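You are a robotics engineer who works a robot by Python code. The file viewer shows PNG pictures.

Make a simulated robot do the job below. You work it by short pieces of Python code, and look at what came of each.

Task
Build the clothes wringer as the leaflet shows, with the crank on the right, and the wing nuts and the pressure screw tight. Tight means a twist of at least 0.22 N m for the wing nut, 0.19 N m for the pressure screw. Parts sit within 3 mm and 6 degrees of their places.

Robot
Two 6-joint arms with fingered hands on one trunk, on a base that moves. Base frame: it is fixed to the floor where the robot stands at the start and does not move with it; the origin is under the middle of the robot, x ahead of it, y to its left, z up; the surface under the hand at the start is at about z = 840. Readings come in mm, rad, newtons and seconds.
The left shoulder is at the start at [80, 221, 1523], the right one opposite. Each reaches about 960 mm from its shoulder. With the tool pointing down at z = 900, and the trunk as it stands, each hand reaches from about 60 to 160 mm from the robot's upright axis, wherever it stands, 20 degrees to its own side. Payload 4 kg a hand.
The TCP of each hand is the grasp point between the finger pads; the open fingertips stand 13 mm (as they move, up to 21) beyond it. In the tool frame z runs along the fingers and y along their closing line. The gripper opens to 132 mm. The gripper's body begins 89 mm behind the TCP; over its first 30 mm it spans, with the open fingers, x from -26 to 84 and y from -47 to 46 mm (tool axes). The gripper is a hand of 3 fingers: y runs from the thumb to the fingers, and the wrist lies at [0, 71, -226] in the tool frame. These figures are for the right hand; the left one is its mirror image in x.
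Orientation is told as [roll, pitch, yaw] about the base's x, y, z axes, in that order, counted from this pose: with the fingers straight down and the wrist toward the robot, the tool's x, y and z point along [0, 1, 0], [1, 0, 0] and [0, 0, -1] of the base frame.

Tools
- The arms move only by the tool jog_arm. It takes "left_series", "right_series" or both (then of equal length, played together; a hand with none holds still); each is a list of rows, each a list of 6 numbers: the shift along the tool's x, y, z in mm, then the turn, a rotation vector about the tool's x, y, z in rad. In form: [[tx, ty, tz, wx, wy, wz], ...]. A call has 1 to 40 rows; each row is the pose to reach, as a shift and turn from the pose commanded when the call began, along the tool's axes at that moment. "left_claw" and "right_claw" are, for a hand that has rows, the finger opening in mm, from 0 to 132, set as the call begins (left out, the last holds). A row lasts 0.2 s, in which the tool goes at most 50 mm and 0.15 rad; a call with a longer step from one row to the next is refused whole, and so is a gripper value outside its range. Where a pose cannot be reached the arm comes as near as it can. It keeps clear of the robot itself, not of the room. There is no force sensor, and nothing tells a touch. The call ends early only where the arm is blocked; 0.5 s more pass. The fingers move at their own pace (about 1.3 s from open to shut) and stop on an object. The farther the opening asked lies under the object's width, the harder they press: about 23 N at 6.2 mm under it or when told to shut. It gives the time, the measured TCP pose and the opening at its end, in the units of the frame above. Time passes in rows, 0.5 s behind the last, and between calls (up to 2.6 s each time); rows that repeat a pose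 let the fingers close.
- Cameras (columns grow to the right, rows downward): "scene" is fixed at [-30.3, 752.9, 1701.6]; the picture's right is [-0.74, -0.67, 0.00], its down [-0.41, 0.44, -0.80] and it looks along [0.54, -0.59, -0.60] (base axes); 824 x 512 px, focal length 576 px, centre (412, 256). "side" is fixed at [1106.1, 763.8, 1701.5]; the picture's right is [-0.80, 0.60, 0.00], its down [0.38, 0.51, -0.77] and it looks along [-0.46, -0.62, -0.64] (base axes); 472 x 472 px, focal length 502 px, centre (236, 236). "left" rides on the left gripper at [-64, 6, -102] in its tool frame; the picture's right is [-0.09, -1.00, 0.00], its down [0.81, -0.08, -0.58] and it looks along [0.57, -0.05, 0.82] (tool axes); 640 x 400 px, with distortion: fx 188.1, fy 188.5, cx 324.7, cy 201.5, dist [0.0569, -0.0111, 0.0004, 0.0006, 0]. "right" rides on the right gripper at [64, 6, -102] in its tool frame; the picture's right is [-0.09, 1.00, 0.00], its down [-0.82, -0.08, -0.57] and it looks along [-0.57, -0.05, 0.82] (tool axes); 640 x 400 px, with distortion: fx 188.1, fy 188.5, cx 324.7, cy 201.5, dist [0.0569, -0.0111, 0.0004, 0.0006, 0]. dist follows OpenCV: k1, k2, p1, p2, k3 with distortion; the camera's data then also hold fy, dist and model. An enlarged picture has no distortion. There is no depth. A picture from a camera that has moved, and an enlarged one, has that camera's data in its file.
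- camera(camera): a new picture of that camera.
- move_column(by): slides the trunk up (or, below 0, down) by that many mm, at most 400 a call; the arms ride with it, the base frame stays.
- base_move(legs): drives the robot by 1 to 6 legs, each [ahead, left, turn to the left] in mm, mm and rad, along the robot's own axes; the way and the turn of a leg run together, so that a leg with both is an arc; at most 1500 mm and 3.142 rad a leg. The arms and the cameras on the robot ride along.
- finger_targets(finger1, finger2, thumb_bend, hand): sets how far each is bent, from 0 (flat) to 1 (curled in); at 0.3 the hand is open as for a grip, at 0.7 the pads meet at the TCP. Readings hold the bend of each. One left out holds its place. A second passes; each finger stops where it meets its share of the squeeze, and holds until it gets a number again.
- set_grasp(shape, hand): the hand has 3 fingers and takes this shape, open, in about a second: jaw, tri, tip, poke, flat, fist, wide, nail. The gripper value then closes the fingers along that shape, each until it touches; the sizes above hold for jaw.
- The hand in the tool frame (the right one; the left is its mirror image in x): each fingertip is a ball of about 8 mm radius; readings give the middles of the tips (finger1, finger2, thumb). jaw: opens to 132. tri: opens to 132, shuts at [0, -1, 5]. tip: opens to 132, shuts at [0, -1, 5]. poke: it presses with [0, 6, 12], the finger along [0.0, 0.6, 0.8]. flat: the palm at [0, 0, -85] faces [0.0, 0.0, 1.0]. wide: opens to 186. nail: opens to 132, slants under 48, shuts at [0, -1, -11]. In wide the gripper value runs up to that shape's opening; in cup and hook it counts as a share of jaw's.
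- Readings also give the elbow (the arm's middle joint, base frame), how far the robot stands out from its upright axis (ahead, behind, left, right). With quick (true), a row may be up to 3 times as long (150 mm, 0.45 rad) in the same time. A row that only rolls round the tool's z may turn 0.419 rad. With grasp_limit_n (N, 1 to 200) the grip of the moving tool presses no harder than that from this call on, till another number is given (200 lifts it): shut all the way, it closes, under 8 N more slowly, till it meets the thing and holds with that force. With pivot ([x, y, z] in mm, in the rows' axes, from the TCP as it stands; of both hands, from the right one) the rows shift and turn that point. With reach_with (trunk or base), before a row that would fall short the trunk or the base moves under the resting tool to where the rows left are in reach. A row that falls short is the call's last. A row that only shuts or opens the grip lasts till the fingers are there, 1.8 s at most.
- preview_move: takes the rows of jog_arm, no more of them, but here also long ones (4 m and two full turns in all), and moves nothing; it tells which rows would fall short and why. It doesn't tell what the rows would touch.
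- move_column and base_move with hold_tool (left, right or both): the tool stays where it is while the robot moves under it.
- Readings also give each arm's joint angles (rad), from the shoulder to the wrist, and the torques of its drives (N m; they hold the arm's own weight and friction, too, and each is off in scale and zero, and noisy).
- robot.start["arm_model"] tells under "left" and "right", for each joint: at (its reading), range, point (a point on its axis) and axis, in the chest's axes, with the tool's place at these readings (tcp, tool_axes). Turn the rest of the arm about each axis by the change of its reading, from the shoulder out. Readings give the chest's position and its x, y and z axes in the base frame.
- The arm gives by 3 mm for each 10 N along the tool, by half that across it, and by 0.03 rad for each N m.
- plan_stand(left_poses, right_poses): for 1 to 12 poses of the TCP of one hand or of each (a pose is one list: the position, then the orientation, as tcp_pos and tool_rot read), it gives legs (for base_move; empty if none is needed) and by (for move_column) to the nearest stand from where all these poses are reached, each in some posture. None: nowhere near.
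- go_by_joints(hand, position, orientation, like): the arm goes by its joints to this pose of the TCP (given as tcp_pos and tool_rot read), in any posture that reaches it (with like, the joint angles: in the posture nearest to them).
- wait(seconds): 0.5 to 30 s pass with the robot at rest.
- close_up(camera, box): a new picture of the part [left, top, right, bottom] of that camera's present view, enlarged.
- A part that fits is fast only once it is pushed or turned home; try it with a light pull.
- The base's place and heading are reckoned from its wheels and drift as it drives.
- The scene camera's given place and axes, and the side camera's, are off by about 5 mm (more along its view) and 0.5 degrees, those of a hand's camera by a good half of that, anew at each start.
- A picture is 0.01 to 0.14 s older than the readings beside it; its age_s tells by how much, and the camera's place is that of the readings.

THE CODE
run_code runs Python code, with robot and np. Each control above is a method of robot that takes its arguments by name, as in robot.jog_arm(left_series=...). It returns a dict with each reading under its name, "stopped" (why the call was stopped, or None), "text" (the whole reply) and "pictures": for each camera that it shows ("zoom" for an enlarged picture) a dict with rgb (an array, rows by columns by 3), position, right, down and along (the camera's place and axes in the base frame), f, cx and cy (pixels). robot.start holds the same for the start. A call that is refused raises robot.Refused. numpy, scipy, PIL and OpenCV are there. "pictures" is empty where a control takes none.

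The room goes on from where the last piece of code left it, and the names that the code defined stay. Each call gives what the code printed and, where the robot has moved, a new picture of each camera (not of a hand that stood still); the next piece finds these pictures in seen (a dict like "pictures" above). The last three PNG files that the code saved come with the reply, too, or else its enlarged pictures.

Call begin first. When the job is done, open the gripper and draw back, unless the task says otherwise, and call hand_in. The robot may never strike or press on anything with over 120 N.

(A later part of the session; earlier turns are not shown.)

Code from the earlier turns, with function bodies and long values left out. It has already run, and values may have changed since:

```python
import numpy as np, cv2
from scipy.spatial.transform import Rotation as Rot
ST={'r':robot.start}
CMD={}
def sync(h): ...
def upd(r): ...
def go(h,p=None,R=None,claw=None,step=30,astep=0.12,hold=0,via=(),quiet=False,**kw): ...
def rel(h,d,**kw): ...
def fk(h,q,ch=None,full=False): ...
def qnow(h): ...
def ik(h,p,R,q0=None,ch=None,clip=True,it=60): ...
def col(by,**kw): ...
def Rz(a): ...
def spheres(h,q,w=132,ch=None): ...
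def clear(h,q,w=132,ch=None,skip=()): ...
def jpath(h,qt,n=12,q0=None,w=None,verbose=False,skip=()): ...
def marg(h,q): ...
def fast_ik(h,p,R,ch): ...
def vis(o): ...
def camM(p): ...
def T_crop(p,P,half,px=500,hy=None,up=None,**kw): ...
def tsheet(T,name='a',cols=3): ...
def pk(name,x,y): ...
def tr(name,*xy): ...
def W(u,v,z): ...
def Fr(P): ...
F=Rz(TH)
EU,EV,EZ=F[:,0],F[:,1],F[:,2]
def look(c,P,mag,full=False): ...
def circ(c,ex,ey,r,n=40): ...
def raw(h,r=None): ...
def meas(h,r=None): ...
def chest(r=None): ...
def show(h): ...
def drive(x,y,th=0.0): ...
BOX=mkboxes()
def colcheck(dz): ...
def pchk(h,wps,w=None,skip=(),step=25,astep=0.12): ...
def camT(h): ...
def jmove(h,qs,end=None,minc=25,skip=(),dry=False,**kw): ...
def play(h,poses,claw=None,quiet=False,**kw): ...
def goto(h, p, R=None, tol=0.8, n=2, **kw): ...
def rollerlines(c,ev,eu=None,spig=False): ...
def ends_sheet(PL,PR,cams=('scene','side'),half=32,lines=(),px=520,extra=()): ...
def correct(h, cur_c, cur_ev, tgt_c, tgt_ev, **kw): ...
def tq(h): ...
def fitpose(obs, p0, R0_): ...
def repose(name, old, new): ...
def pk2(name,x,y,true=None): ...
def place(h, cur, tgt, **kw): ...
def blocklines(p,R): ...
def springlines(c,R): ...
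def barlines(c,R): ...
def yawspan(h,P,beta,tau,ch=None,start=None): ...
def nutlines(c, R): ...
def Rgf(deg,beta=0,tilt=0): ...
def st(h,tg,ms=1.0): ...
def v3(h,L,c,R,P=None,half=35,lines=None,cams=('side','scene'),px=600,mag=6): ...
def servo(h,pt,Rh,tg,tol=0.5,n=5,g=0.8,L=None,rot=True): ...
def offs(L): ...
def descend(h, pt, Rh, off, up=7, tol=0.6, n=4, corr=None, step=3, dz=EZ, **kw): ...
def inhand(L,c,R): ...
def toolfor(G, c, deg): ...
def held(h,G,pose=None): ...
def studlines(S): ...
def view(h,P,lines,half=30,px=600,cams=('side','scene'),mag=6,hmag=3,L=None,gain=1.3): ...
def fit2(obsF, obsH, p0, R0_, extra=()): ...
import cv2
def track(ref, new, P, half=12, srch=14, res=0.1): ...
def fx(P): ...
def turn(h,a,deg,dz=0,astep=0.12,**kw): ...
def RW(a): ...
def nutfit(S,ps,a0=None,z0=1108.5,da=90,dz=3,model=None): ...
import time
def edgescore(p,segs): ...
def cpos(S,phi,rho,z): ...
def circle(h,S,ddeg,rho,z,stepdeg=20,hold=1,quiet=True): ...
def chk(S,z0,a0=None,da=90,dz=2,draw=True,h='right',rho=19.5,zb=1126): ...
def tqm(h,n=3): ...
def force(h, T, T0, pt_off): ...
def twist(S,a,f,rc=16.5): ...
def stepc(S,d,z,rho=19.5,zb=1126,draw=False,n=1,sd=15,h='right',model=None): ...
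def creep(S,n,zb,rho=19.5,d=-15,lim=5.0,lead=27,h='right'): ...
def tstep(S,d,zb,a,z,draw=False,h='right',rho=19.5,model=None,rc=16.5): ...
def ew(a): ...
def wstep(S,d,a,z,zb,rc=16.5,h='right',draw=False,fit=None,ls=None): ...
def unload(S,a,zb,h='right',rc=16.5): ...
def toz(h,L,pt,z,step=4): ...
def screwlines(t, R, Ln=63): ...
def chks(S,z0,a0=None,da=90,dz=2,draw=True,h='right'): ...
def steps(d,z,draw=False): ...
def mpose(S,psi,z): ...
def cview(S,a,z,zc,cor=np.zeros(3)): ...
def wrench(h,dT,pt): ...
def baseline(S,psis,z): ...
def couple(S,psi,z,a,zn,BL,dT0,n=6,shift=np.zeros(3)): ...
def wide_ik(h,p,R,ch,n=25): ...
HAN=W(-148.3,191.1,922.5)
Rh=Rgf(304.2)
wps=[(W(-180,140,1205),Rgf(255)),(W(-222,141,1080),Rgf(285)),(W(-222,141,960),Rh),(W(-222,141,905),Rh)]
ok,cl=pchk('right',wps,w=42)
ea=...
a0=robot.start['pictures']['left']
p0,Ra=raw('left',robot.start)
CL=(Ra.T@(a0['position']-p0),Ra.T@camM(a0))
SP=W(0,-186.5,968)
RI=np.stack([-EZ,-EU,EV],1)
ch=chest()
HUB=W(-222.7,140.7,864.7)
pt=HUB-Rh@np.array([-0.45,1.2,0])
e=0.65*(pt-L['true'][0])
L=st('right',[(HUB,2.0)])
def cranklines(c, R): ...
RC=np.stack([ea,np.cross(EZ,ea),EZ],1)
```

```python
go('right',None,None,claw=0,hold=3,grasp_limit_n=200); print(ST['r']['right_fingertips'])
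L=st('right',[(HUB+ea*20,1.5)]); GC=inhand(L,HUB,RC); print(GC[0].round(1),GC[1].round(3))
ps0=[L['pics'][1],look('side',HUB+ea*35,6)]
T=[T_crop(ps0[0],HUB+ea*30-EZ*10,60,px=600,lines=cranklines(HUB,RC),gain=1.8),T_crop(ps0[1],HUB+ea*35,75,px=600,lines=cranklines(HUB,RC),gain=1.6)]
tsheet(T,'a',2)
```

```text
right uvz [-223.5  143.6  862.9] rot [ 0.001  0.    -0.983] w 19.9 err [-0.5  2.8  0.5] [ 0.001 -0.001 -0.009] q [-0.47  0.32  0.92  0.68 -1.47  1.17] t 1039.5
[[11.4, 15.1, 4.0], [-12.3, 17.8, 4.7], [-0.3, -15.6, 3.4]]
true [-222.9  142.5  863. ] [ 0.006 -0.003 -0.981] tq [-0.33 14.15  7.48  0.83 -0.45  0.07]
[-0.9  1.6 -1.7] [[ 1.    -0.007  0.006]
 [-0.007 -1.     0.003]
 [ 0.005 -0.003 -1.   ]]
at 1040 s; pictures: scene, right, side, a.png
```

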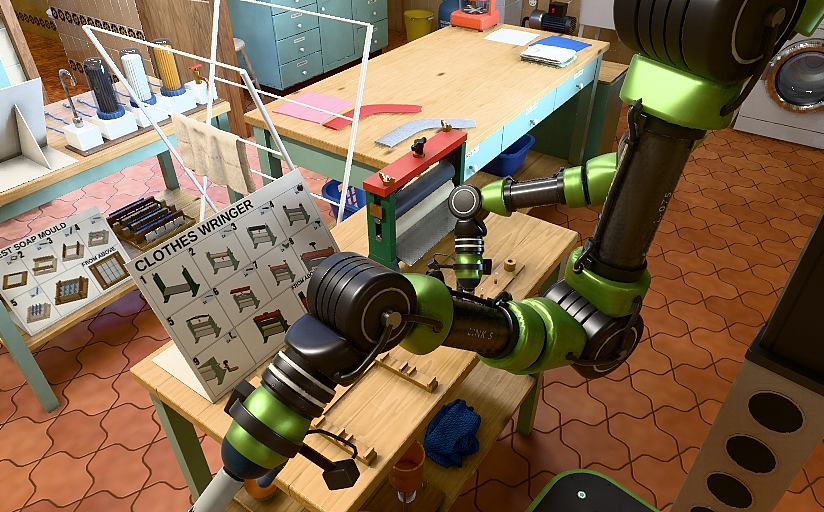

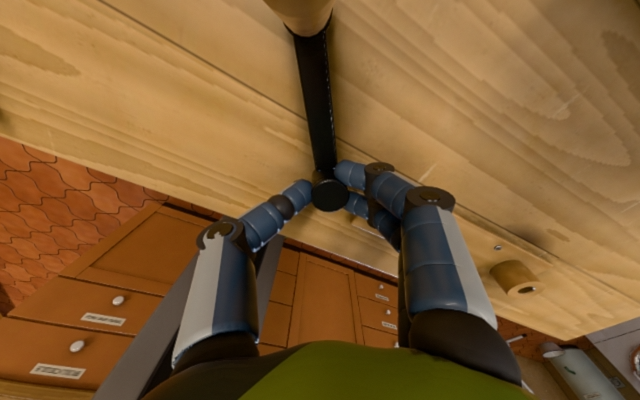

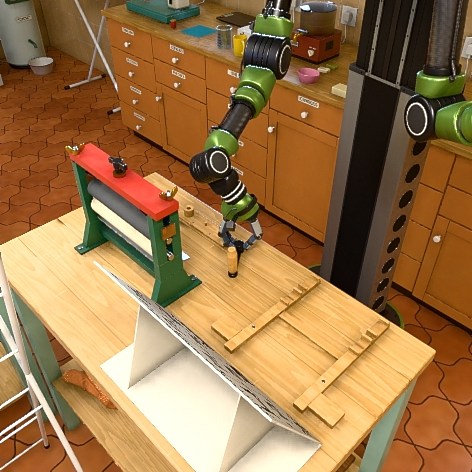

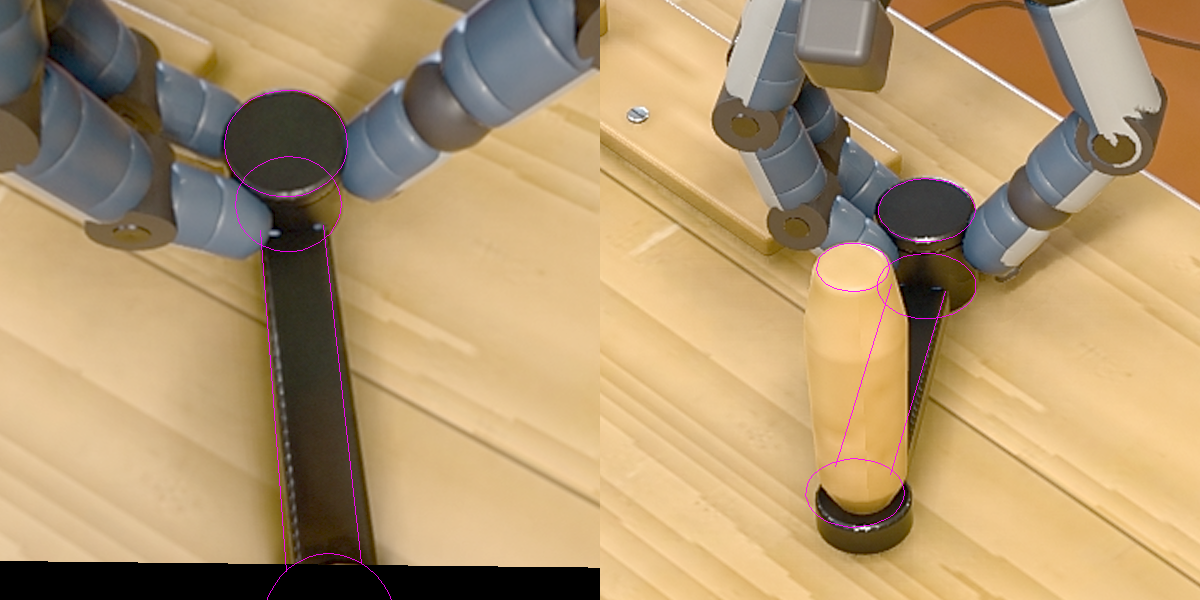

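```python
rel('right',[0,0,25],step=5,hold=1); print(ST['r']['right_fingertips'])
L=st('right',[(HUB+ea*20+EZ*25,1.5)]); c,RC2=held('right',GC,L['true'])
ps=[L['pics'][1],look('side',c+ea*35,6)]
T=[T_crop(ps[0],c+ea*30-EZ*10,60,px=700,lines=cranklines(c,RC2),gain=1.8),T_crop(ps[1],c+ea*35,75,px=700,lines=cranklines(c,RC2),gain=1.6)]
tsheet(T,'a',2)
```

```text
right uvz [-222.9  143.1  889.9] rot [ 0.     0.001 -0.981] w 19.2 err [0.2 2.4 2.5] [ 0.001  0.001 -0.007] q [-0.47  0.29  1.05  0.67 -1.55  1.23] t 1041.8
[[12.3, 14.8, 4.8], [-12.4, 17.0, 3.9], [-0.3, -15.6, 3.4]]
true [-222.1  141.2  889.8] [ 0.002 -0.001 -0.981] tq [ 0.44 14.51  7.54  0.85 -0.28  0.1 ]
at 1042 s; pictures: scene, right, side, a.png
```

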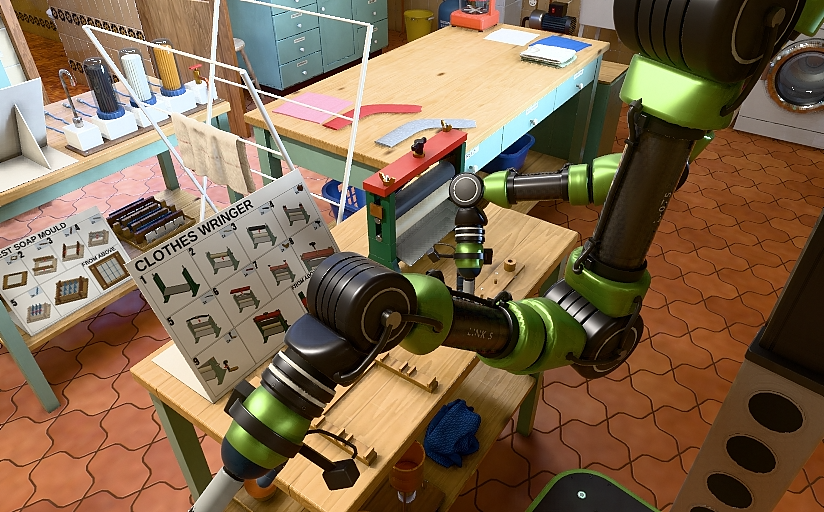

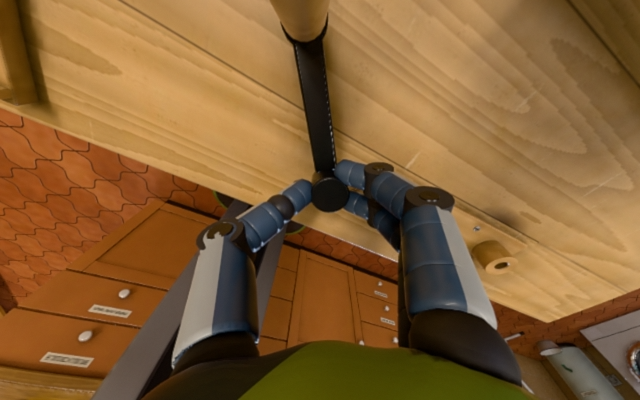

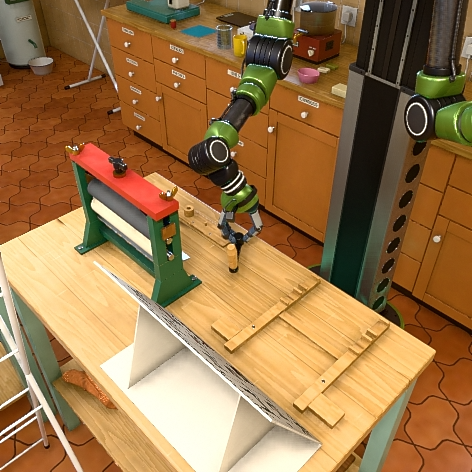

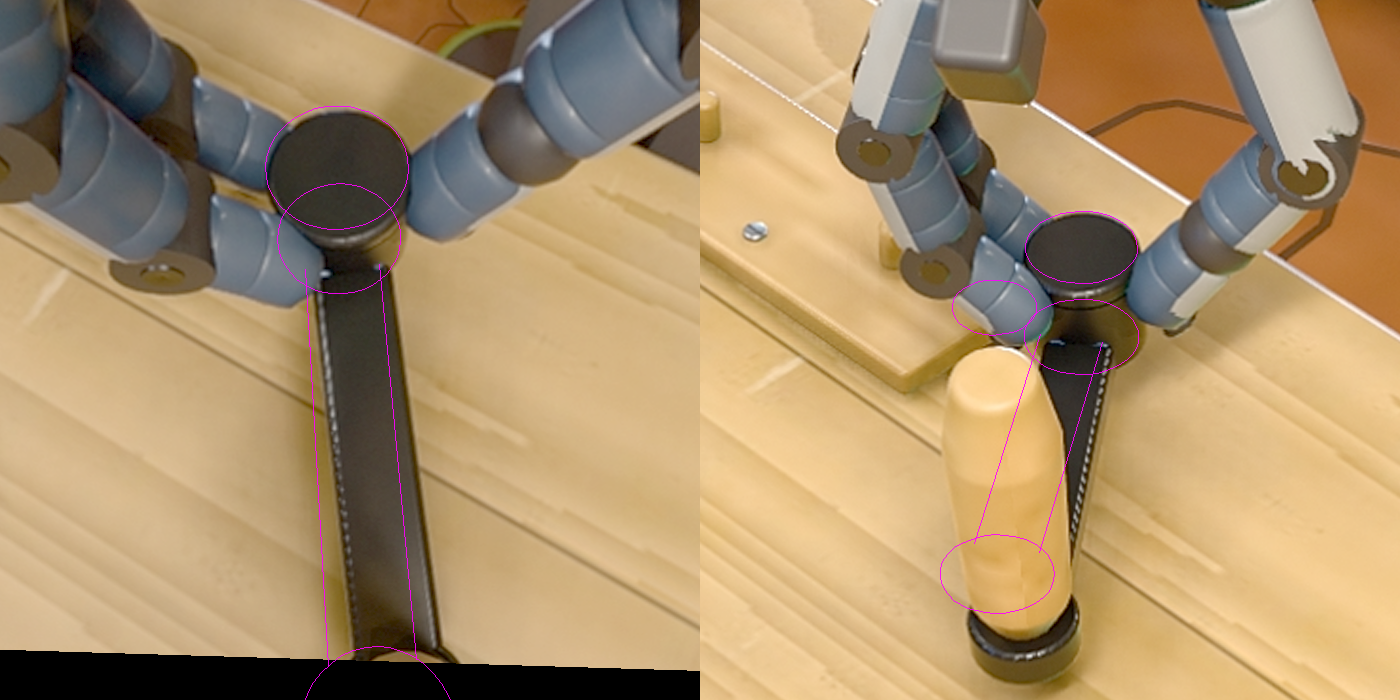

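```python
T=[T_crop(ps[1],c+ea*35,75,px=600,gain=1.6)]
for i in range(2):
    upd(robot.wait(seconds=3)); q=look('side',c+ea*35,6); T.append(T_crop(q,c+ea*35,75,px=600,gain=1.6))
    t0=T[0]['rgb'][290:370,200:310].astype(np.float32); m=cv2.matchTemplate(T[-1]['rgb'].astype(np.float32),t0,cv2.TM_CCOEFF_NORMED); print(cv2.minMaxLoc(m)[1::2],ST['r']['right_fingertips'])
tsheet(T,'a',3)
```

```text
(0.9372649788856506, (208, 298)) [[10.8, 14.8, 5.7], [-11.1, 17.0, 4.1], [-0.3, -15.6, 3.4]]
(0.9383032321929932, (209, 296)) [[10.8, 14.8, 5.7], [-11.1, 17.0, 4.1], [-0.3, -15.6, 3.4]]
at 1048 s; pictures: scene, side, a.png
```

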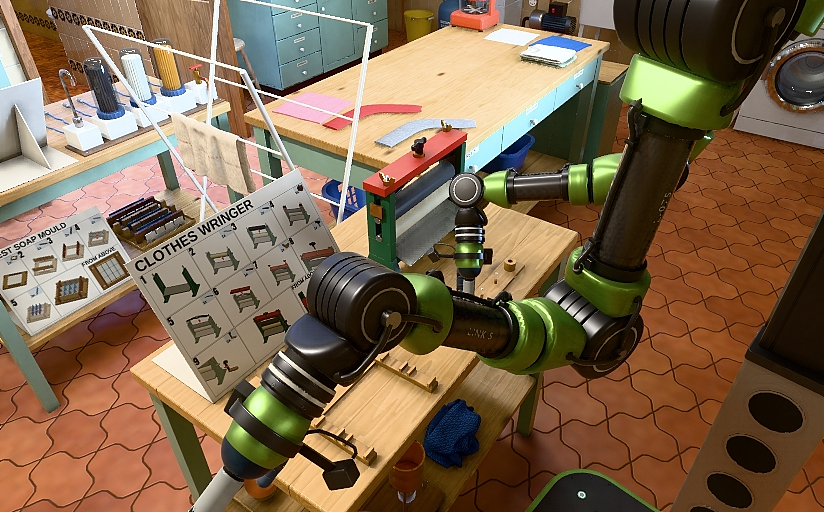

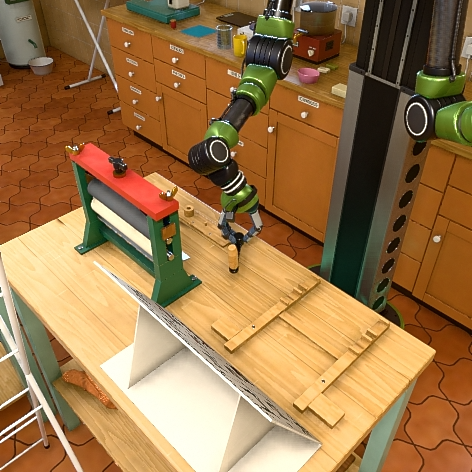

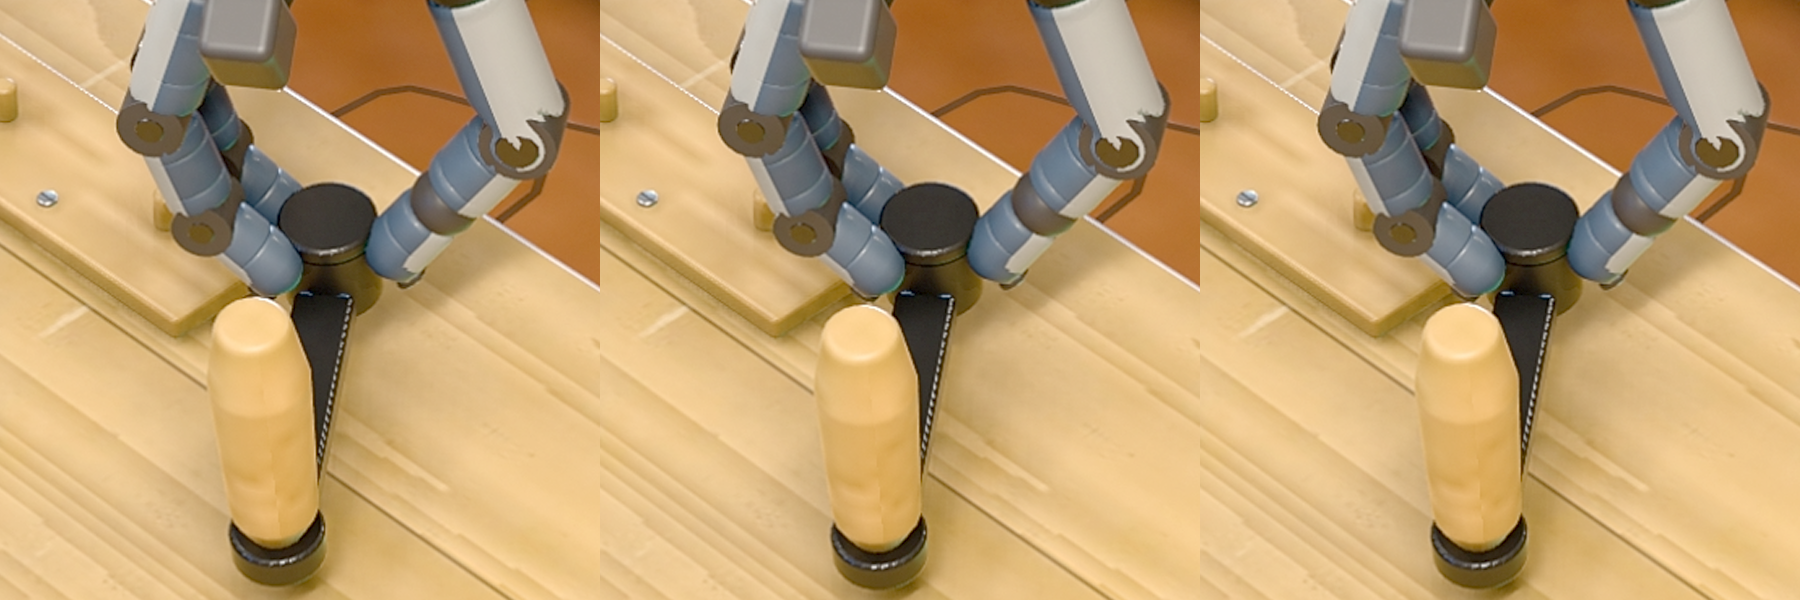

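```python
del BOX['crank'],BOX['hub']
def trace(h,qs,ch=None,n=6,skip=()):
    for qa_,qb_ in zip(qs[:-1],qs[1:]):
        for s in np.linspace(0,1,n+1)[1:]:
            q=np.array(qa_)*(1-s)+np.array(qb_)*s; P,Q=fk(h,q,ch); pts=[P+Q@x for x in ([90,0,25],[90,0,-60],[0,0,25])]
            dmin=min((np.linalg.norm(np.maximum(np.abs(M.T@(c_-o))-hs,0))-15,bn) for c_ in pts for bn,(o,M,hs) in BOX.items())
            print(q.round(2),'uvz',Fr(P).round(0),'g',(-Q[2]).round(2),clear(h,q,20,ch,skip=skip),'crank',round(dmin[0]),dmin[1])
pA=W(-250,60,1020); qA=ik('right',pA,CMD['right'][1],qnow('right'),it=40)[0]; print(qA)
qB=np.array([0.15,0.0,1.6,0.2,-1.55,0.9]); qC=np.array([0.35,0.0,1.65,-0.8,-1.3,0.2]); qD=np.array([0.5,0.05,1.7,-1.57,-0.7,0.1]); qE=np.array([0.6,0.2,1.6,-1.6,1.3,0.2])
trace('right',[qA,qB,qC,qD,qE],n=5)
```

```text
[-0.303  0.118  1.653  0.698 -2.001  1.367]
[-0.21  0.09  1.64  0.6  -1.91  1.27] uvz [-226.   11. 1001.] g [-0.05 -0.1   0.99] (122, 'cam', 'bar') crank 72 tray
[-0.12  0.07  1.63  0.5  -1.82  1.18] uvz [-209.  -43.  985.] g [-0.1  -0.2   0.97] (113, 'cam', 'bar') crank 48 tray
[-0.03  0.05  1.62  0.4  -1.73  1.09] uvz [-200. -102.  971.] g [-0.14 -0.31  0.94] (110, 'cam', 'bar') crank 34 tray
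[ 0.06  0.02  1.61  0.3  -1.64  0.99] uvz [-199. -162.  961.] g [-0.16 -0.42  0.89] (102, 'finger', 'table') crank 30 tray
[ 0.15  0.    1.6   0.2  -1.55  0.9 ] uvz [-206. -221.  955.] g [-0.16 -0.53  0.83] (93, 'finger', 'table') crank 67 tray
[ 0.19  0.    1.61  0.   -1.5   0.76] uvz [-203. -279.  974.] g [-0.08 -0.7   0.71] (110, 'finger', 'table') crank 102 table
[ 0.23  0.    1.62 -0.2  -1.45  0.62] uvz [-204. -331.  999.] g [ 0.06 -0.81  0.58] (134, 'finger', 'table') crank 125 table
[ 0.27  0.    1.63 -0.4  -1.4   0.48] uvz [-208. -377. 1028.] g [ 0.24 -0.86  0.45] (164, 'finger', 'table') crank 146 table
[ 0.31  0.    1.64 -0.6  -1.35  0.34] uvz [-215. -416. 1060.] g [ 0.45 -0.83  0.33] (201, 'finger', 'table') crank 175 table
[ 0.35  0.    1.65 -0.8  -1.3   0.2 ] uvz [-224. -448. 1092.] g [ 0.65 -0.72  0.24] (216, 'cam', 'table') crank 200 table
[ 0.38  0.01  1.66 -0.95 -1.18  0.18] uvz [-215. -472. 1137.] g [ 0.74 -0.66  0.09] (238, 'wrist', 'bar') crank 236 table
[ 0.41  0.02  1.67 -1.11 -1.06  0.16] uvz [-205. -487. 1182.] g [ 0.83 -0.56 -0.04] (246, 'wrist', 'bar') crank 272 table
[ 0.44  0.03  1.68 -1.26 -0.94  0.14] uvz [-195. -495. 1222.] g [ 0.89 -0.43 -0.15] (256, 'wrist', 'bar') crank 304 bar
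[ 0.47  0.04  1.69 -1.42 -0.82  0.12] uvz [-184. -497. 1256.] g [ 0.94 -0.26 -0.21] (266, 'wrist', 'bar') crank 323 bar
[ 0.5   0.05  1.7  -1.57 -0.7   0.1 ] uvz [-173. -495. 1283.] g [ 0.97 -0.08 -0.24] (277, 'wrist', 'bar') crank 340 bar
[ 0.52  0.08  1.68 -1.58 -0.3   0.12] uvz [-109. -442. 1294.] g [ 0.97 -0.01 -0.25] (282, 'wrist', 'bar') crank 288 bar
[ 0.54  0.11  1.66 -1.58  0.1   0.14] uvz [ -73. -372. 1297.] g [ 0.97  0.04 -0.22] (237, 'finger', 'nutR') crank 207 nutR
[ 0.56  0.14  1.64 -1.59  0.5   0.16] uvz [ -70. -297. 1293.] g [ 0.98  0.08 -0.16] (191, 'finger', 'nutR') crank 129 nutR
[ 0.58  0.17  1.62 -1.59  0.9   0.18] uvz [ -99. -229. 1282.] g [ 0.99  0.08 -0.09] (173, 'finger', 'nutR') crank 90 nutR
[ 0.6  0.2  1.6 -1.6  1.3  0.2] uvz [-157. -180. 1268.] g [ 1.    0.05 -0.01] (185, 'finger', 'nutR') crank 122 bar
at 1048 s; pictures: none, as the robot has not moved
```

```python
pA=W(-255,70,1000); qA=ik('right',pA,CMD['right'][1],qnow('right'),it=40)[0]; print(qA)
qB=np.array([0.15,-0.15,1.9,0.3,-1.7,0.95]); qC=np.array([0.35,-0.1,1.8,-0.8,-1.3,0.2]); qD=np.array([0.5,0.05,1.65,-1.57,-0.7,0.1])
trace('right',[qA,qB,qC],n=4)
ok,cl=pchk('right',[(W(-230,135,950),CMD['right'][1]),(pA,CMD['right'][1])])
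if ok:
    go('right',pA,via=[(W(-230,135,950),None)],step=12)
    print(jmove('right',[qB,qC,qD],step=22,astep=0.07)); print(ST['r']['right_fingertips'])
```

```text
[-0.328  0.106  1.61   0.687 -1.942  1.349]
[-0.21  0.04  1.68  0.59 -1.88  1.25] uvz [-240.    8.  993.] g [-0.08 -0.11  0.99] (138, 'cam', 'bar') crank 83 tray
[-0.09 -0.02  1.75  0.49 -1.82  1.15] uvz [-234.  -56.  991.] g [-0.14 -0.22  0.96] (135, 'finger', 'table') crank 74 tray
[ 0.03 -0.09  1.83  0.4  -1.76  1.05] uvz [-239. -121.  994.] g [-0.19 -0.34  0.92] (136, 'finger', 'table') crank 79 tray
[ 0.15 -0.15  1.9   0.3  -1.7   0.95] uvz [-255. -184. 1003.] g [-0.22 -0.46  0.86] (142, 'finger', 'table') crank 100 tray
[ 0.2  -0.14  1.87  0.02 -1.6   0.76] uvz [-246. -263. 1017.] g [-0.11 -0.7   0.7 ] (153, 'finger', 'table') crank 134 upR
[ 0.25 -0.12  1.85 -0.25 -1.5   0.57] uvz [-245. -333. 1044.] g [ 0.08 -0.85  0.52] (176, 'finger', 'table') crank 170 table
[ 0.3  -0.11  1.83 -0.53 -1.4   0.39] uvz [-248. -390. 1079.] g [ 0.35 -0.87  0.34] (211, 'finger', 'table') crank 192 table
[ 0.35 -0.1   1.8  -0.8  -1.3   0.2 ] uvz [-253. -433. 1115.] g [ 0.63 -0.75  0.2 ] (235, 'cam', 'table') crank 218 table
pchk right ik 0.0 margin 0.07 clear (55, 'finger', 'table') q [-0.33  0.11  1.61  0.69 -1.94  1.35]
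right uvz [-255.9   72.8 1003.1] rot [ 0.002  0.001 -0.981] w 19.2 err [-0.9  2.8  3.1] [ 0.002 -0.001 -0.007] q [-0.33  0.1   1.64  0.7  -1.94  1.37] t 1051.6
jmove clear (135, 'cam', 'nutL')
right uvz [-175.6 -497.5 1252.8] rot [-1.762 -0.081  0.936] w 19.2 err [-4.4 -0.3 -0.2] [ 0.005  0.002 -0.008] q [ 0.51  0.03  1.68 -1.55 -0.7   0.08] t 1063.4
True
[[11.3, 13.8, 3.5], [-11.1, 17.0, 4.1], [0.2, -17.2, 2.7]]
at 1063 s; pictures: scene, right, side
```

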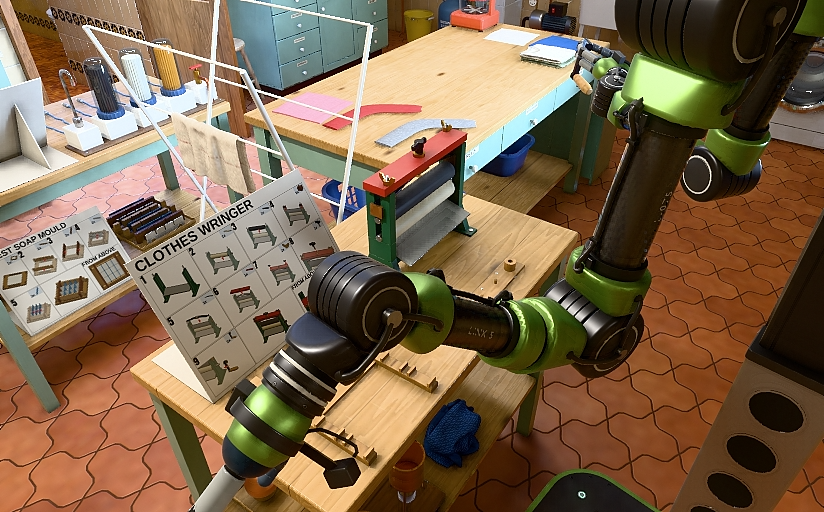

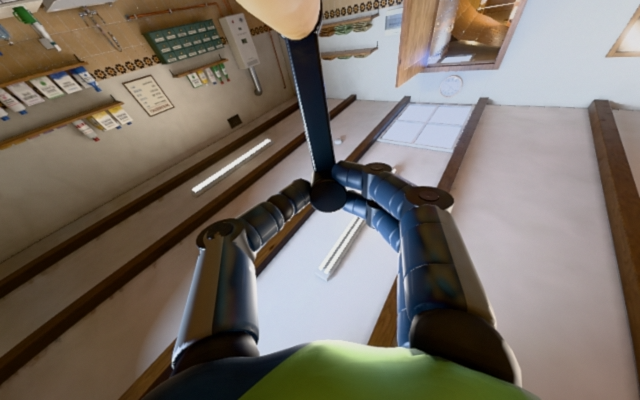

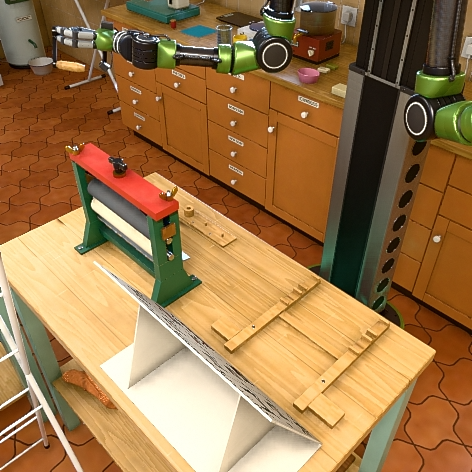

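```python
qE=np.array([0.62,0.15,1.62,-1.6,1.4,0.15]); trace('right',[qnow('right'),qE],n=4)
print(jmove('right',[qE],step=22,astep=0.07)); print(ST['r']['right_fingertips'])
c,RC2=held('right',GC); P=c+RC2[:,0]*40
ps=[look('side',P,5),look('scene',P,5)]
tsheet([T_crop(p,P,75,px=800,lines=cranklines(c,RC2),gain=1.8) for p in ps],'a',2)
```

```text
[ 0.54  0.06  1.66 -1.56 -0.17  0.1 ] uvz [-106. -424. 1269.] g [ 0.98 -0.01 -0.2 ] (266, 'finger', 'nutR') crank 260 nutR
[ 0.56  0.09  1.65 -1.58  0.35  0.12] uvz [ -81. -325. 1271.] g [ 0.99  0.06 -0.16] (197, 'finger', 'nutR') crank 150 nutR
[ 0.59  0.12  1.63 -1.59  0.88  0.13] uvz [-112. -231. 1260.] g [ 0.99  0.08 -0.07] (165, 'finger', 'nutR') crank 85 bar
[ 0.62  0.15  1.62 -1.6   1.4   0.15] uvz [-193. -166. 1243.] g [1.   0.04 0.03] (186, 'finger', 'bar') crank 147 bar
jmove clear (165, 'finger', 'nutR')
right uvz [-196.2 -164.9 1243.2] rot [-1.548  0.046  2.902] w 18.8 err [-3.5  1.2 -0.3] [ 0.004 -0.002 -0.008] q [ 0.64  0.13  1.65 -1.59  1.4   0.15] t 1069.9
True
[[11.3, 13.8, 3.5], [-11.1, 17.0, 4.1], [-0.5, -15.8, 2.6]]
at 1070 s; pictures: scene, right, side, a.png
```

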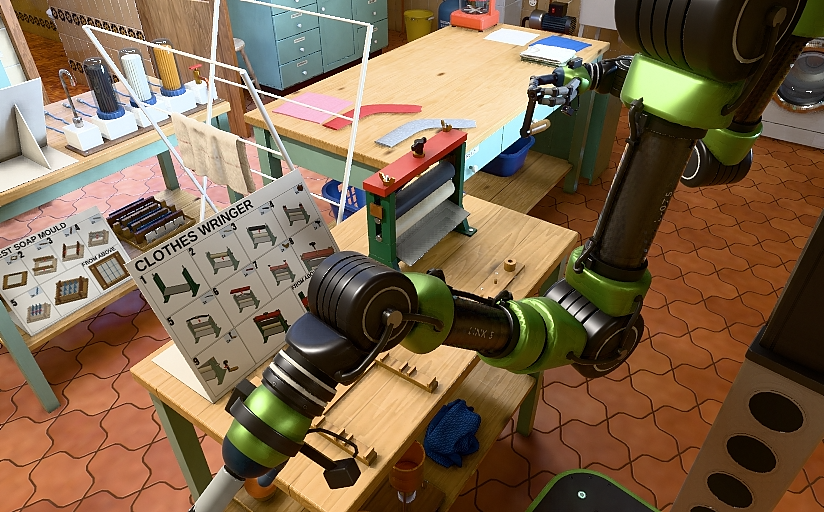

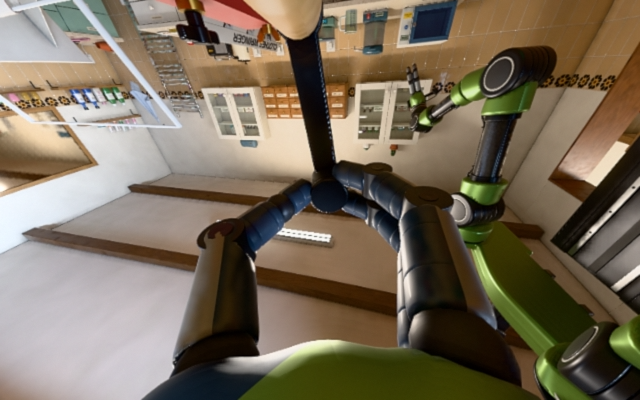

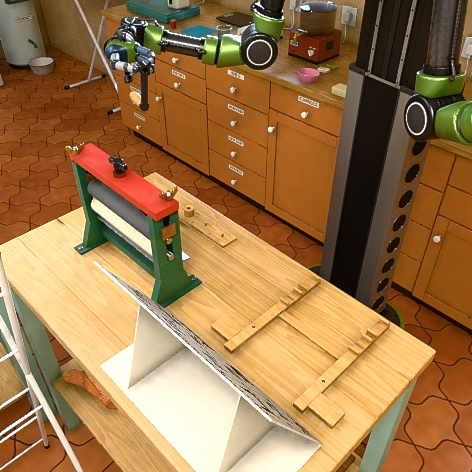

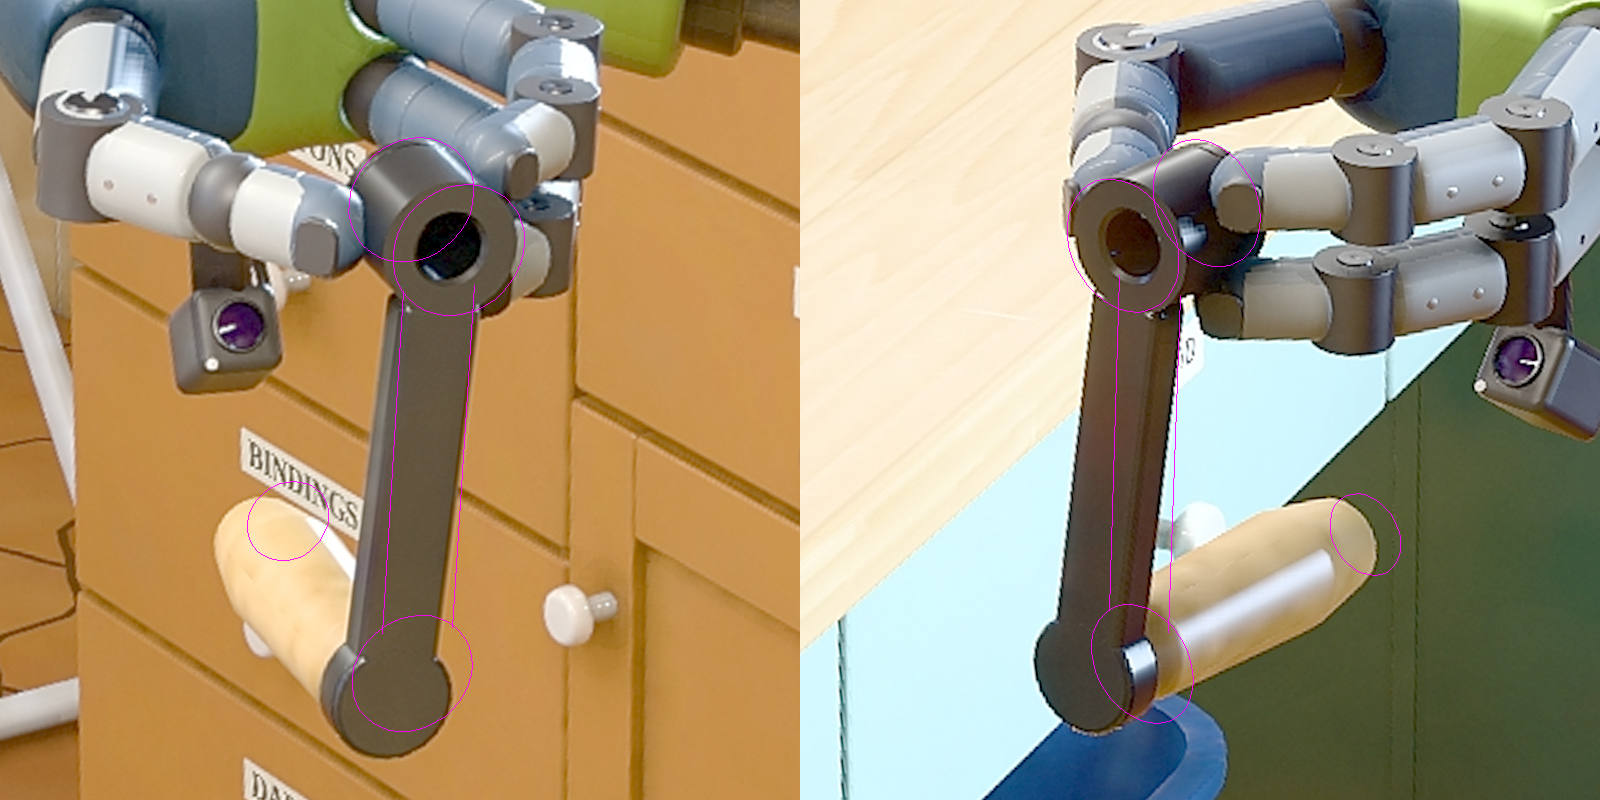

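```python
A_,e1=tr('a',(449,246),(1131,241)); B_,e2=tr('a',(393,707),(1085,679)); C_,e3=tr('a',(252,537),(1343,540)); print(e1,e2,e3,np.linalg.norm(A_-B_),np.linalg.norm(C_-B_),(B_-A_)@(C_-B_)/np.linalg.norm(A_-B_)/np.linalg.norm(C_-B_))
obs=[((0,0,-25.9),(449,246)),((0,0,-25.9),(1131,241)),((89.6,0,-25.9),(393,707)),((89.6,0,-25.9),(1085,679)),((89.6,0,57.8),(252,537)),((89.6,0,57.8),(1343,540))]
c,RC2=fitpose([(m,pk('a',*xy)) for m,xy in obs],c,RC2)
p,R=meas('right'); GC=(R.T@(c-p),R.T@RC2); print(GC[0].round(1),GC[1].round(3))
def cranklines(c,R):
    z=R[:,2]; x=R[:,0]; y=R[:,1]
    out=[circ(c,x,y,12.3),circ(c-z*25.9,x,y,12.75),circ(c-z*25.9,x,y,6.1),circ(c+x*89.6-z*25.9,x,y,11.5),circ(c+x*89.6+z*57.8,x,y,8.5),[c+z*10,c-z*60]]
    for s in(7.5,-7.5): out.append([c+x*11+y*s-z*25.9,c+x*80+y*s-z*25.9])
    return out
P=c+RC2[:,0]*40; tsheet([T_crop(p,P,75,px=800,lines=cranklines(c,RC2),gain=1.8) for p in ps],'a',2)
```

```text
[0.0, 0.0] [0.1, 0.1] [0.2, 0.2] 91.4479020017347 84.26778422501238 0.00031085007718370257
fit uvz [-198.16 -170.42 1242.11] rot vs frame [ 1.439  0.992 -1.294] res [0.8 0.7 0.9 0.7 0.4 0.3]
[ 1.2  0.7 -5.8] [[ 0.997 -0.073  0.035]
 [-0.073 -0.997  0.005]
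 [ 0.035 -0.008 -0.999]]
at 1070 s; pictures: a.png
```

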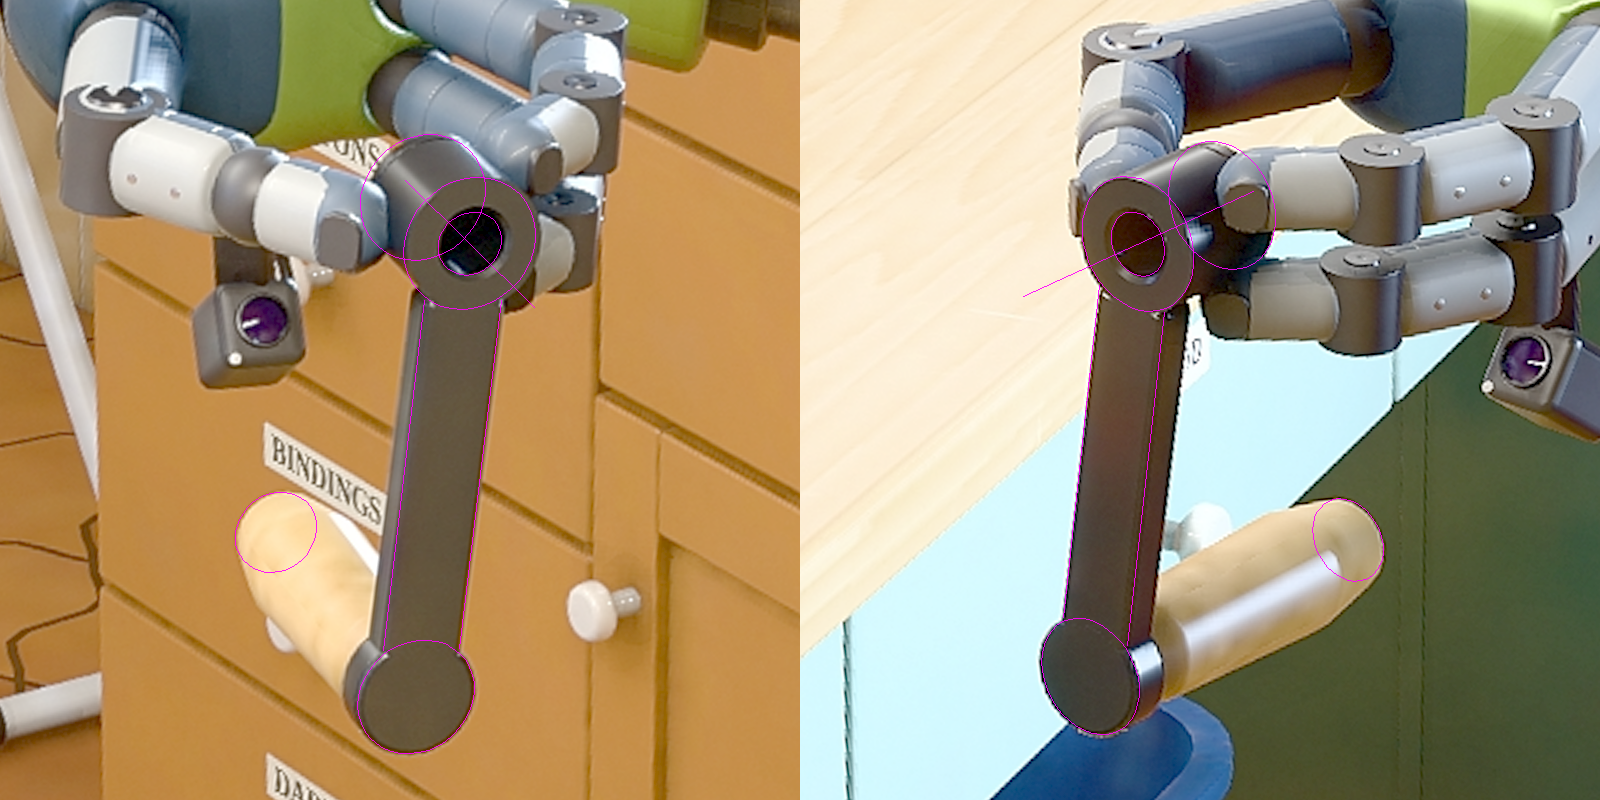

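```python
RT=np.stack([-EZ,np.cross(-EV,-EZ),-EV],1); print(np.linalg.det(RT))
def cpose(vin,du=0,dz=0):
    # tool pose (readings) that holds the crank with its inner face at v=vin on the spigot's axis
    c=W(du,vin-25.9,968+dz); R=RT@GC[1].T; return c-R@GC[0],R
ch=chest(); CH2=(np.array([132.,-250,1250]),np.eye(3))
qins=[q for q in wide_ik('right',*cpose(-160),CH2,10) if q[4]>0][0]; qpre=ik('right',*cpose(-230),qins,CH2,it=30)[0]; print(qins.round(2),qpre.round(2),clear('right',qins,20,CH2,skip=('other','spigot')))
def clear2(q,w,ch,qr):
    best=clear('left',q,w,ch,skip=('other',)); So=spheres('right',qr,20,ch); P,Q=fk('right',qr,ch); So+=[(P+Q@[x,0,z_],16,'crank') for x,z_ in((30,15),(60,15),(90,15),(90,-20),(90,-55))]
    for c,r_,n in spheres('left',q,w,ch):
        for c2,r2,n2 in So:
            d=np.linalg.norm(c-c2)-r_-r2
            if d<best[0]: best=(round(d),n,'other '+n2)
    return best
def obs2(C,T,ch,qr,w=10,lifts=(0.3,0.55)):
    tc,Mc=camT('left'); d=np.array(T,float)-C; d/=np.linalg.norm(d); out=[]
    for lift in lifts:
        dt=Mc@np.array([0,-np.sin(lift),np.cos(lift)]); R1=Rot.align_vectors([d],[dt])[0].as_matrix()
        for a in np.radians(np.arange(0,360,30)):
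            R=Rot.from_rotvec(d*a).as_matrix()@R1; p=C-R@tc
            for q in fast_ik('left',p,R,ch):
                if q[4]>0: continue
                c=clear2(q,w,ch,qr); out.append((min(marg('left',q),0.3)+min(c[0],50)/100,p,R,q,c,lift))
    return sorted(out,key=lambda x:-x[0])
t0=time.time(); OB={}
for C in ((-160,-150,990),(-130,-170,1100),(-40,-190,1190)):
    o=obs2(W(*C),SP,CH2,qins); OB[C]=o; print(C,time.time()-t0)
    for x in o[:4]: print('   ',round(x[0],2),Fr(x[1]).round(0),x[3].round(2),x[4],x[5],'elbow',fk('left',x[3],CH2,True)[2][2].round(0))
```

```text
0.9999999999999998
[ 0.11  0.46  1.37 -1.77  1.16  0.35] [ 0.23  0.52  1.27 -1.72  1.27  0.29] (11, 'finger', 'upR')
(-160, -150, 990) 2.405939817428589
    0.45 [ -71. -200.  926.] [-0.66 -0.06  1.85  1.21 -0.05  0.75] (15, 'wrist', 'table') 0.55 elbow [221. -41. 874.]
    0.43 [ -58. -203. 1026.] [-0.87  0.25  1.82 -1.68 -1.3  -1.08] (13, 'finger', 'other finger') 0.55 elbow [ 291. -130.  897.]
    0.38 [ -66. -172.  918.] [-0.55 -0.09  1.96  0.56 -0.48  1.01] (8, 'finger', 'tray') 0.55 elbow [210. -33. 874.]
    0.35 [ -73. -222.  947.] [-0.77  0.02  1.76 -2.33 -0.37 -1.62] (5, 'finger', 'other finger') 0.55 elbow [240. -63. 877.]
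(-130, -170, 1100) 6.533478021621704
    0.72 [ -98. -179.  984.] [-0.6   0.24  2.21  0.21 -1.43  1.93] (42, 'finger', 'other finger') 0.55 elbow [ 311. -102.  896.]
    0.58 [ -39. -230. 1049.] [-0.82  0.58  1.77 -1.18 -1.43 -2.1 ] (28, 'finger', 'other finger') 0.55 elbow [ 370. -204.  958.]
    0.57 [ -94. -208.  991.] [-0.72  0.24  2.14 -0.14 -1.12  2.49] (27, 'finger', 'other finger') 0.55 elbow [ 303. -114.  896.]
    0.48 [ -60. -238. 1029.] [-0.83  0.45  1.89 -0.99 -1.17 -2.54] (18, 'finger', 'other finger') 0.55 elbow [ 340. -177.  930.]
(-40, -190, 1190) 10.876012325286865
    0.77 [  -7. -245. 1088.] [-0.67  1.01  1.35 -0.71 -1.73 -2.56] (58, 'cam', 'nutR') 0.55 elbow [ 472. -239. 1083.]
    0.61 [ -63. -229. 1078.] [-0.61  0.82  1.76 -0.04 -1.76  2.88] (49, 'finger', 'bar') 0.55 elbow [ 452. -202. 1022.]
    0.51 [ -37. -245. 1082.] [-0.66  0.89  1.59 -0.41 -1.69 -2.99] (57, 'finger', 'bar') 0.55 elbow [ 456. -225. 1046.]
    0.49 [ -45. -204. 1070.] [-0.62  0.74  1.83 -0.08 -1.72  2.54] (21, 'finger', 'bar') 0.3 elbow [ 436. -194.  999.]
at 1070 s; pictures: none, as the robot has not moved
```

```python
for C in ((-280,-150,1030),(-230,-140,1060),(-300,-100,1080)):
    o=obs2(W(*C),SP,CH2,qins,lifts=(0.2,0.5)); OB[C]=o; print(C)
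    for x in o[:5]: print('   ',round(x[0],2),Fr(x[1]).round(0),x[3].round(2),x[4],x[5],'elbow',fk('left',x[3],CH2,True)[2][2].round(0))
qS=np.array([0.1,0.55,2.25,-0.4,-1.5,-2.3]); qW=ik('right',*cpose(-330,du=-60,dz=30),qpre,CH2,it=40)[0]; print('qW',qW.round(2))
for nm,c2 in (('now',ch),('driven',(np.array([132.,-250,1580]),np.eye(3))),('half',(np.array([132.,-250,1400]),np.eye(3))),('low',CH2)):
    print(nm,Fr(fk('left',qS,c2)[0]).round(0),clear2(qS,10,c2,qW),Fr(fk('right',qW,c2)[0]).round(0),clear('right',qW,20,c2,skip=('other',)))
trace('right',[qnow('right'),qW],n=3); print(jpath('left',qS,verbose=True,n=5))
```

```text
(-280, -150, 1030)
    0.8 [-169. -166.  986.] [-0.86 -0.26  2.13 -0.79 -0.25  2.17] (71, 'hand', 'table') 0.2 elbow [169.  14. 879.]
    0.8 [-169. -175.  989.] [-0.99 -0.14  1.97 -1.92 -0.53 -2.68] (57, 'hand', 'other elbow') 0.2 elbow [200. -19. 874.]
    0.8 [-187. -167.  955.] [-0.91 -0.27  2.24 -0.44 -0.53  2.04] (80, 'palm', 'table') 0.5 elbow [169.  19. 879.]
    0.77 [-167. -156.  988.] [-0.71 -0.3   2.3   0.11 -0.65  0.93] (83, 'palm', 'table') 0.2 elbow [152.  16. 881.]
    0.69 [-182. -140.  960.] [-0.81 -0.27  2.38 -0.11 -0.96  1.34] (86, 'palm', 'table') 0.5 elbow [163.  16. 880.]
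(-230, -140, 1060)
    0.8 [-128. -161.  999.] [-0.68 -0.19  2.23  0.18 -0.49  1.33] (60, 'finger', 'tray') 0.2 elbow [181. -10. 875.]
    0.8 [-119. -188. 1064.] [-0.97  0.33  2.05 -1.52 -1.55 -1.57] (64, 'wrist', 'other upper') 0.5 elbow [ 297. -161.  909.]
    0.8 [-153. -184.  978.] [-0.85 -0.14  2.23 -0.45 -0.51  2.47] (84, 'finger', 'tray') 0.5 elbow [198. -20. 874.]
    0.76 [-117. -172. 1032.] [-0.93  0.43  1.94 -1.48 -1.74 -1.77] (67, 'finger', 'upR') 0.2 elbow [ 321. -184.  926.]
    0.76 [-149. -204.  997.] [-0.96 -0.03  2.13 -1.25 -0.6  -2.74] (71, 'wrist', 'other upper') 0.5 elbow [222. -51. 875.]
(-300, -100, 1080)
    0.8 [-200. -146. 1031.] [-1.08 -0.17  2.23 -1.64 -0.73 -2.67] (84, 'wrist', 'other upper') 0.2 elbow [196.  -8. 875.]
    0.76 [-217. -179. 1041.] [-1.15 -0.08  2.3  -1.53 -0.91 -2.31] (68, 'wrist', 'other upper') 0.5 elbow [210. -37. 874.]
    0.75 [-190. -142. 1055.] [-1.06  0.3   2.22 -1.57 -1.74 -1.92] (48, 'wrist', 'other upper') 0.2 elbow [ 279. -159.  904.]
    0.72 [-195. -160. 1086.] [-1.11  0.19  2.3  -1.58 -1.53 -1.72] (46, 'wrist', 'other upper') 0.5 elbow [ 256. -129.  890.]
    0.69 [-200. -138. 1024.] [-0.94 -0.32  2.33 -1.07 -0.35  2.81] (115, 'palm', 'other elbow') 0.2 elbow [158.  36. 883.]
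qW [ 0.44  0.51  1.38 -1.68  1.48  0.36]
now [  11.  370. 1473.] (320, 'elbow', 'nutL') [ -98. -146. 1329.] (171, 'cam', 'nutR')
driven [  46.  166. 1473.] (238, 'elbow', 'nutL') [ -59. -350. 1329.] (260, 'finger', 'nutR')
half [  46.  166. 1293.] (143, 'finger', 'nutL') [ -59. -350. 1149.] (174, 'finger', 'nutR')
low [  46.  166. 1143.] (-1, 'finger', 'nutL') [ -59. -350.  999.] (108, 'elbow', 'table')
[ 0.57  0.25  1.56 -1.62  1.43  0.22] uvz [-167. -165. 1267.] g [1.   0.01 0.03] (183, 'finger', 'nutR') crank 136 bar
[ 0.51  0.38  1.47 -1.65  1.46  0.29] uvz [-132. -158. 1295.] g [ 1.   -0.03  0.03] (178, 'cam', 'bar') crank 128 bar
[ 0.44  0.51  1.38 -1.68  1.48  0.36] uvz [ -98. -146. 1329.] g [ 1.   -0.07  0.03] (171, 'cam', 'nutR') crank 134 nutR
[ 296.  652. 1198.] [ 0.42  0.27 -1.21] (357, 'upper', 'other upper')
[ 414.  629. 1251.] [ 0.47  0.31 -1.39] (352, 'elbow', 'rack')
[ 524.  573. 1306.] [ 0.53  0.35 -1.56] (341, 'elbow', 'rack')
[ 617.  485. 1361.] [ 0.6   0.38 -1.73] (336, 'elbow', 'rack')
[ 685.  374. 1417.] [ 0.68  0.41 -1.9 ] (342, 'elbow', 'rack')
[ 721.  248. 1473.] [ 0.76  0.43 -2.06] (320, 'elbow', 'nutL')
(320, 'elbow', 'nutL')
at 1070 s; pictures: none, as the robot has not moved
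```

```python
qO1=np.array([-0.67,1.01,1.35,-0.71,-1.73,-2.56]); qO2=np.array([-0.93,0.43,1.94,-1.48,-1.74,-1.77])
for qS in (np.array([0.3,0.35,2.5,-0.6,-1.3,-2.2]),np.array([0.1,0.6,2.45,-0.8,-1.5,-2.1]),np.array([-0.1,0.7,2.4,-1.0,-1.5,-2.0])):
    print(qS)
    for nm,c2 in (('now',ch),('driven',(np.array([132.,-250,1580]),np.eye(3))),('half',(np.array([132.,-250,1400]),np.eye(3))),('low',CH2)):
        print('  ',nm,Fr(fk('left',qS,c2)[0]).round(0),clear2(qS,10,c2,qW))
    for via in (np.array([-0.65,0.9,2.0,-1.0,-1.7,-2.2]),):
        for qa_,qb_ in ((qS,via),(via,qO1),(via,qO2),(qO1,qO2)): print('    ',min((clear2(qa_*(1-s)+qb_*s,10,CH2,qpre) for s in np.linspace(0,1,9)),key=lambda x:x[0]))
```

```text
[ 0.3   0.35  2.5  -0.6  -1.3  -2.2 ]
   now [ -71.  517. 1501.] (332, 'elbow', 'rack')
   driven [ -36.  313. 1502.] (282, 'elbow', 'nutL')
   half [ -36.  313. 1322.] (167, 'elbow', 'table')
   low [ -36.  313. 1172.] (36, 'elbow', 'table')
     (30, 'elbow', 'table')
     (46, 'finger', 'nutR')
     (26, 'finger', 'bar')
     (39, 'finger', 'bar')
[ 0.1   0.6   2.45 -0.8  -1.5  -2.1 ]
   now [ -49.  452. 1582.] (313, 'elbow', 'nutL')
   driven [ -15.  248. 1583.] (231, 'elbow', 'nutL')
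   half [ -15.  248. 1403.] (182, 'elbow', 'nutL')
   low [ -15.  248. 1253.] (57, 'elbow', 'table')
     (57, 'elbow', 'table')
     (46, 'finger', 'nutR')
     (26, 'finger', 'bar')
     (39, 'finger', 'bar')
[-0.1  0.7  2.4 -1.  -1.5 -2. ]
   now [ -42.  384. 1630.] (286, 'elbow', 'nutL')
   driven [  -8.  181. 1631.] (231, 'elbow', 'nutL')
   half [  -8.  181. 1451.] (163, 'elbow', 'nutL')
   low [  -8.  181. 1301.] (83, 'elbow', 'table')
     (83, 'elbow', 'table')
     (46, 'finger', 'nutR')
     (26, 'finger', 'bar')
     (39, 'finger', 'bar')
at 1070 s; pictures: none, as the robot has not moved
```

```python
qS=np.array([0.1,0.6,2.45,-0.8,-1.5,-2.1]); sync('left'); sync('right')
go('left',None,None,claw=10,hold=1,quiet=True)
print(jmove('left',[qS])); print(jmove('right',[qW],step=22,astep=0.07))
drive(130,-250); print(colcheck(-170)); col(-170); show('left'); show('right')
```

```text
jmove clear (313, 'elbow', 'nutL')
left uvz [ -48.9  450.7 1582. ] rot [ 1.171  0.45  -1.598] w 10.1 err [ 0.2 -1.2 -0.2] [ 0.    -0.002 -0.   ] q [ 0.09  0.6   2.48 -0.8  -1.51 -2.11] t 1076.7
True
jmove clear (170, 'cam', 'nutR')
right uvz [ -96.8 -147.5 1327.4] rot [-1.541 -0.078 -3.14 ] w 19.0 err [-0.5 -0.2  0.1] [0.004 0.002 0.002] q [ 0.45  0.5   1.4  -1.68  1.49  0.37] t 1079.4
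True
base [120.0, -251.7, -0.028] None
[(180, 'elbow', 'nutL'), (187, 'finger', 'nutR')]
column None [-663.0, 177.0] [124.6, -249.5, 1410.7]
left uvz [ -13.6  242.1 1411.7] rot [ 1.174  0.45  -1.6  ] w 10.1 err [0. 0. 0.] [0. 0. 0.] q [ 0.09  0.6   2.48 -0.8  -1.51 -2.11] t 1084.5
right uvz [ -62.  -356.3 1157.6] rot [-1.541 -0.078 -3.14 ] w 19.0 err [0. 0. 0.] [0. 0. 0.] q [ 0.45  0.5   1.4  -1.67  1.49  0.37] t 1084.5
at 1084 s; pictures: scene, right, left, side
```

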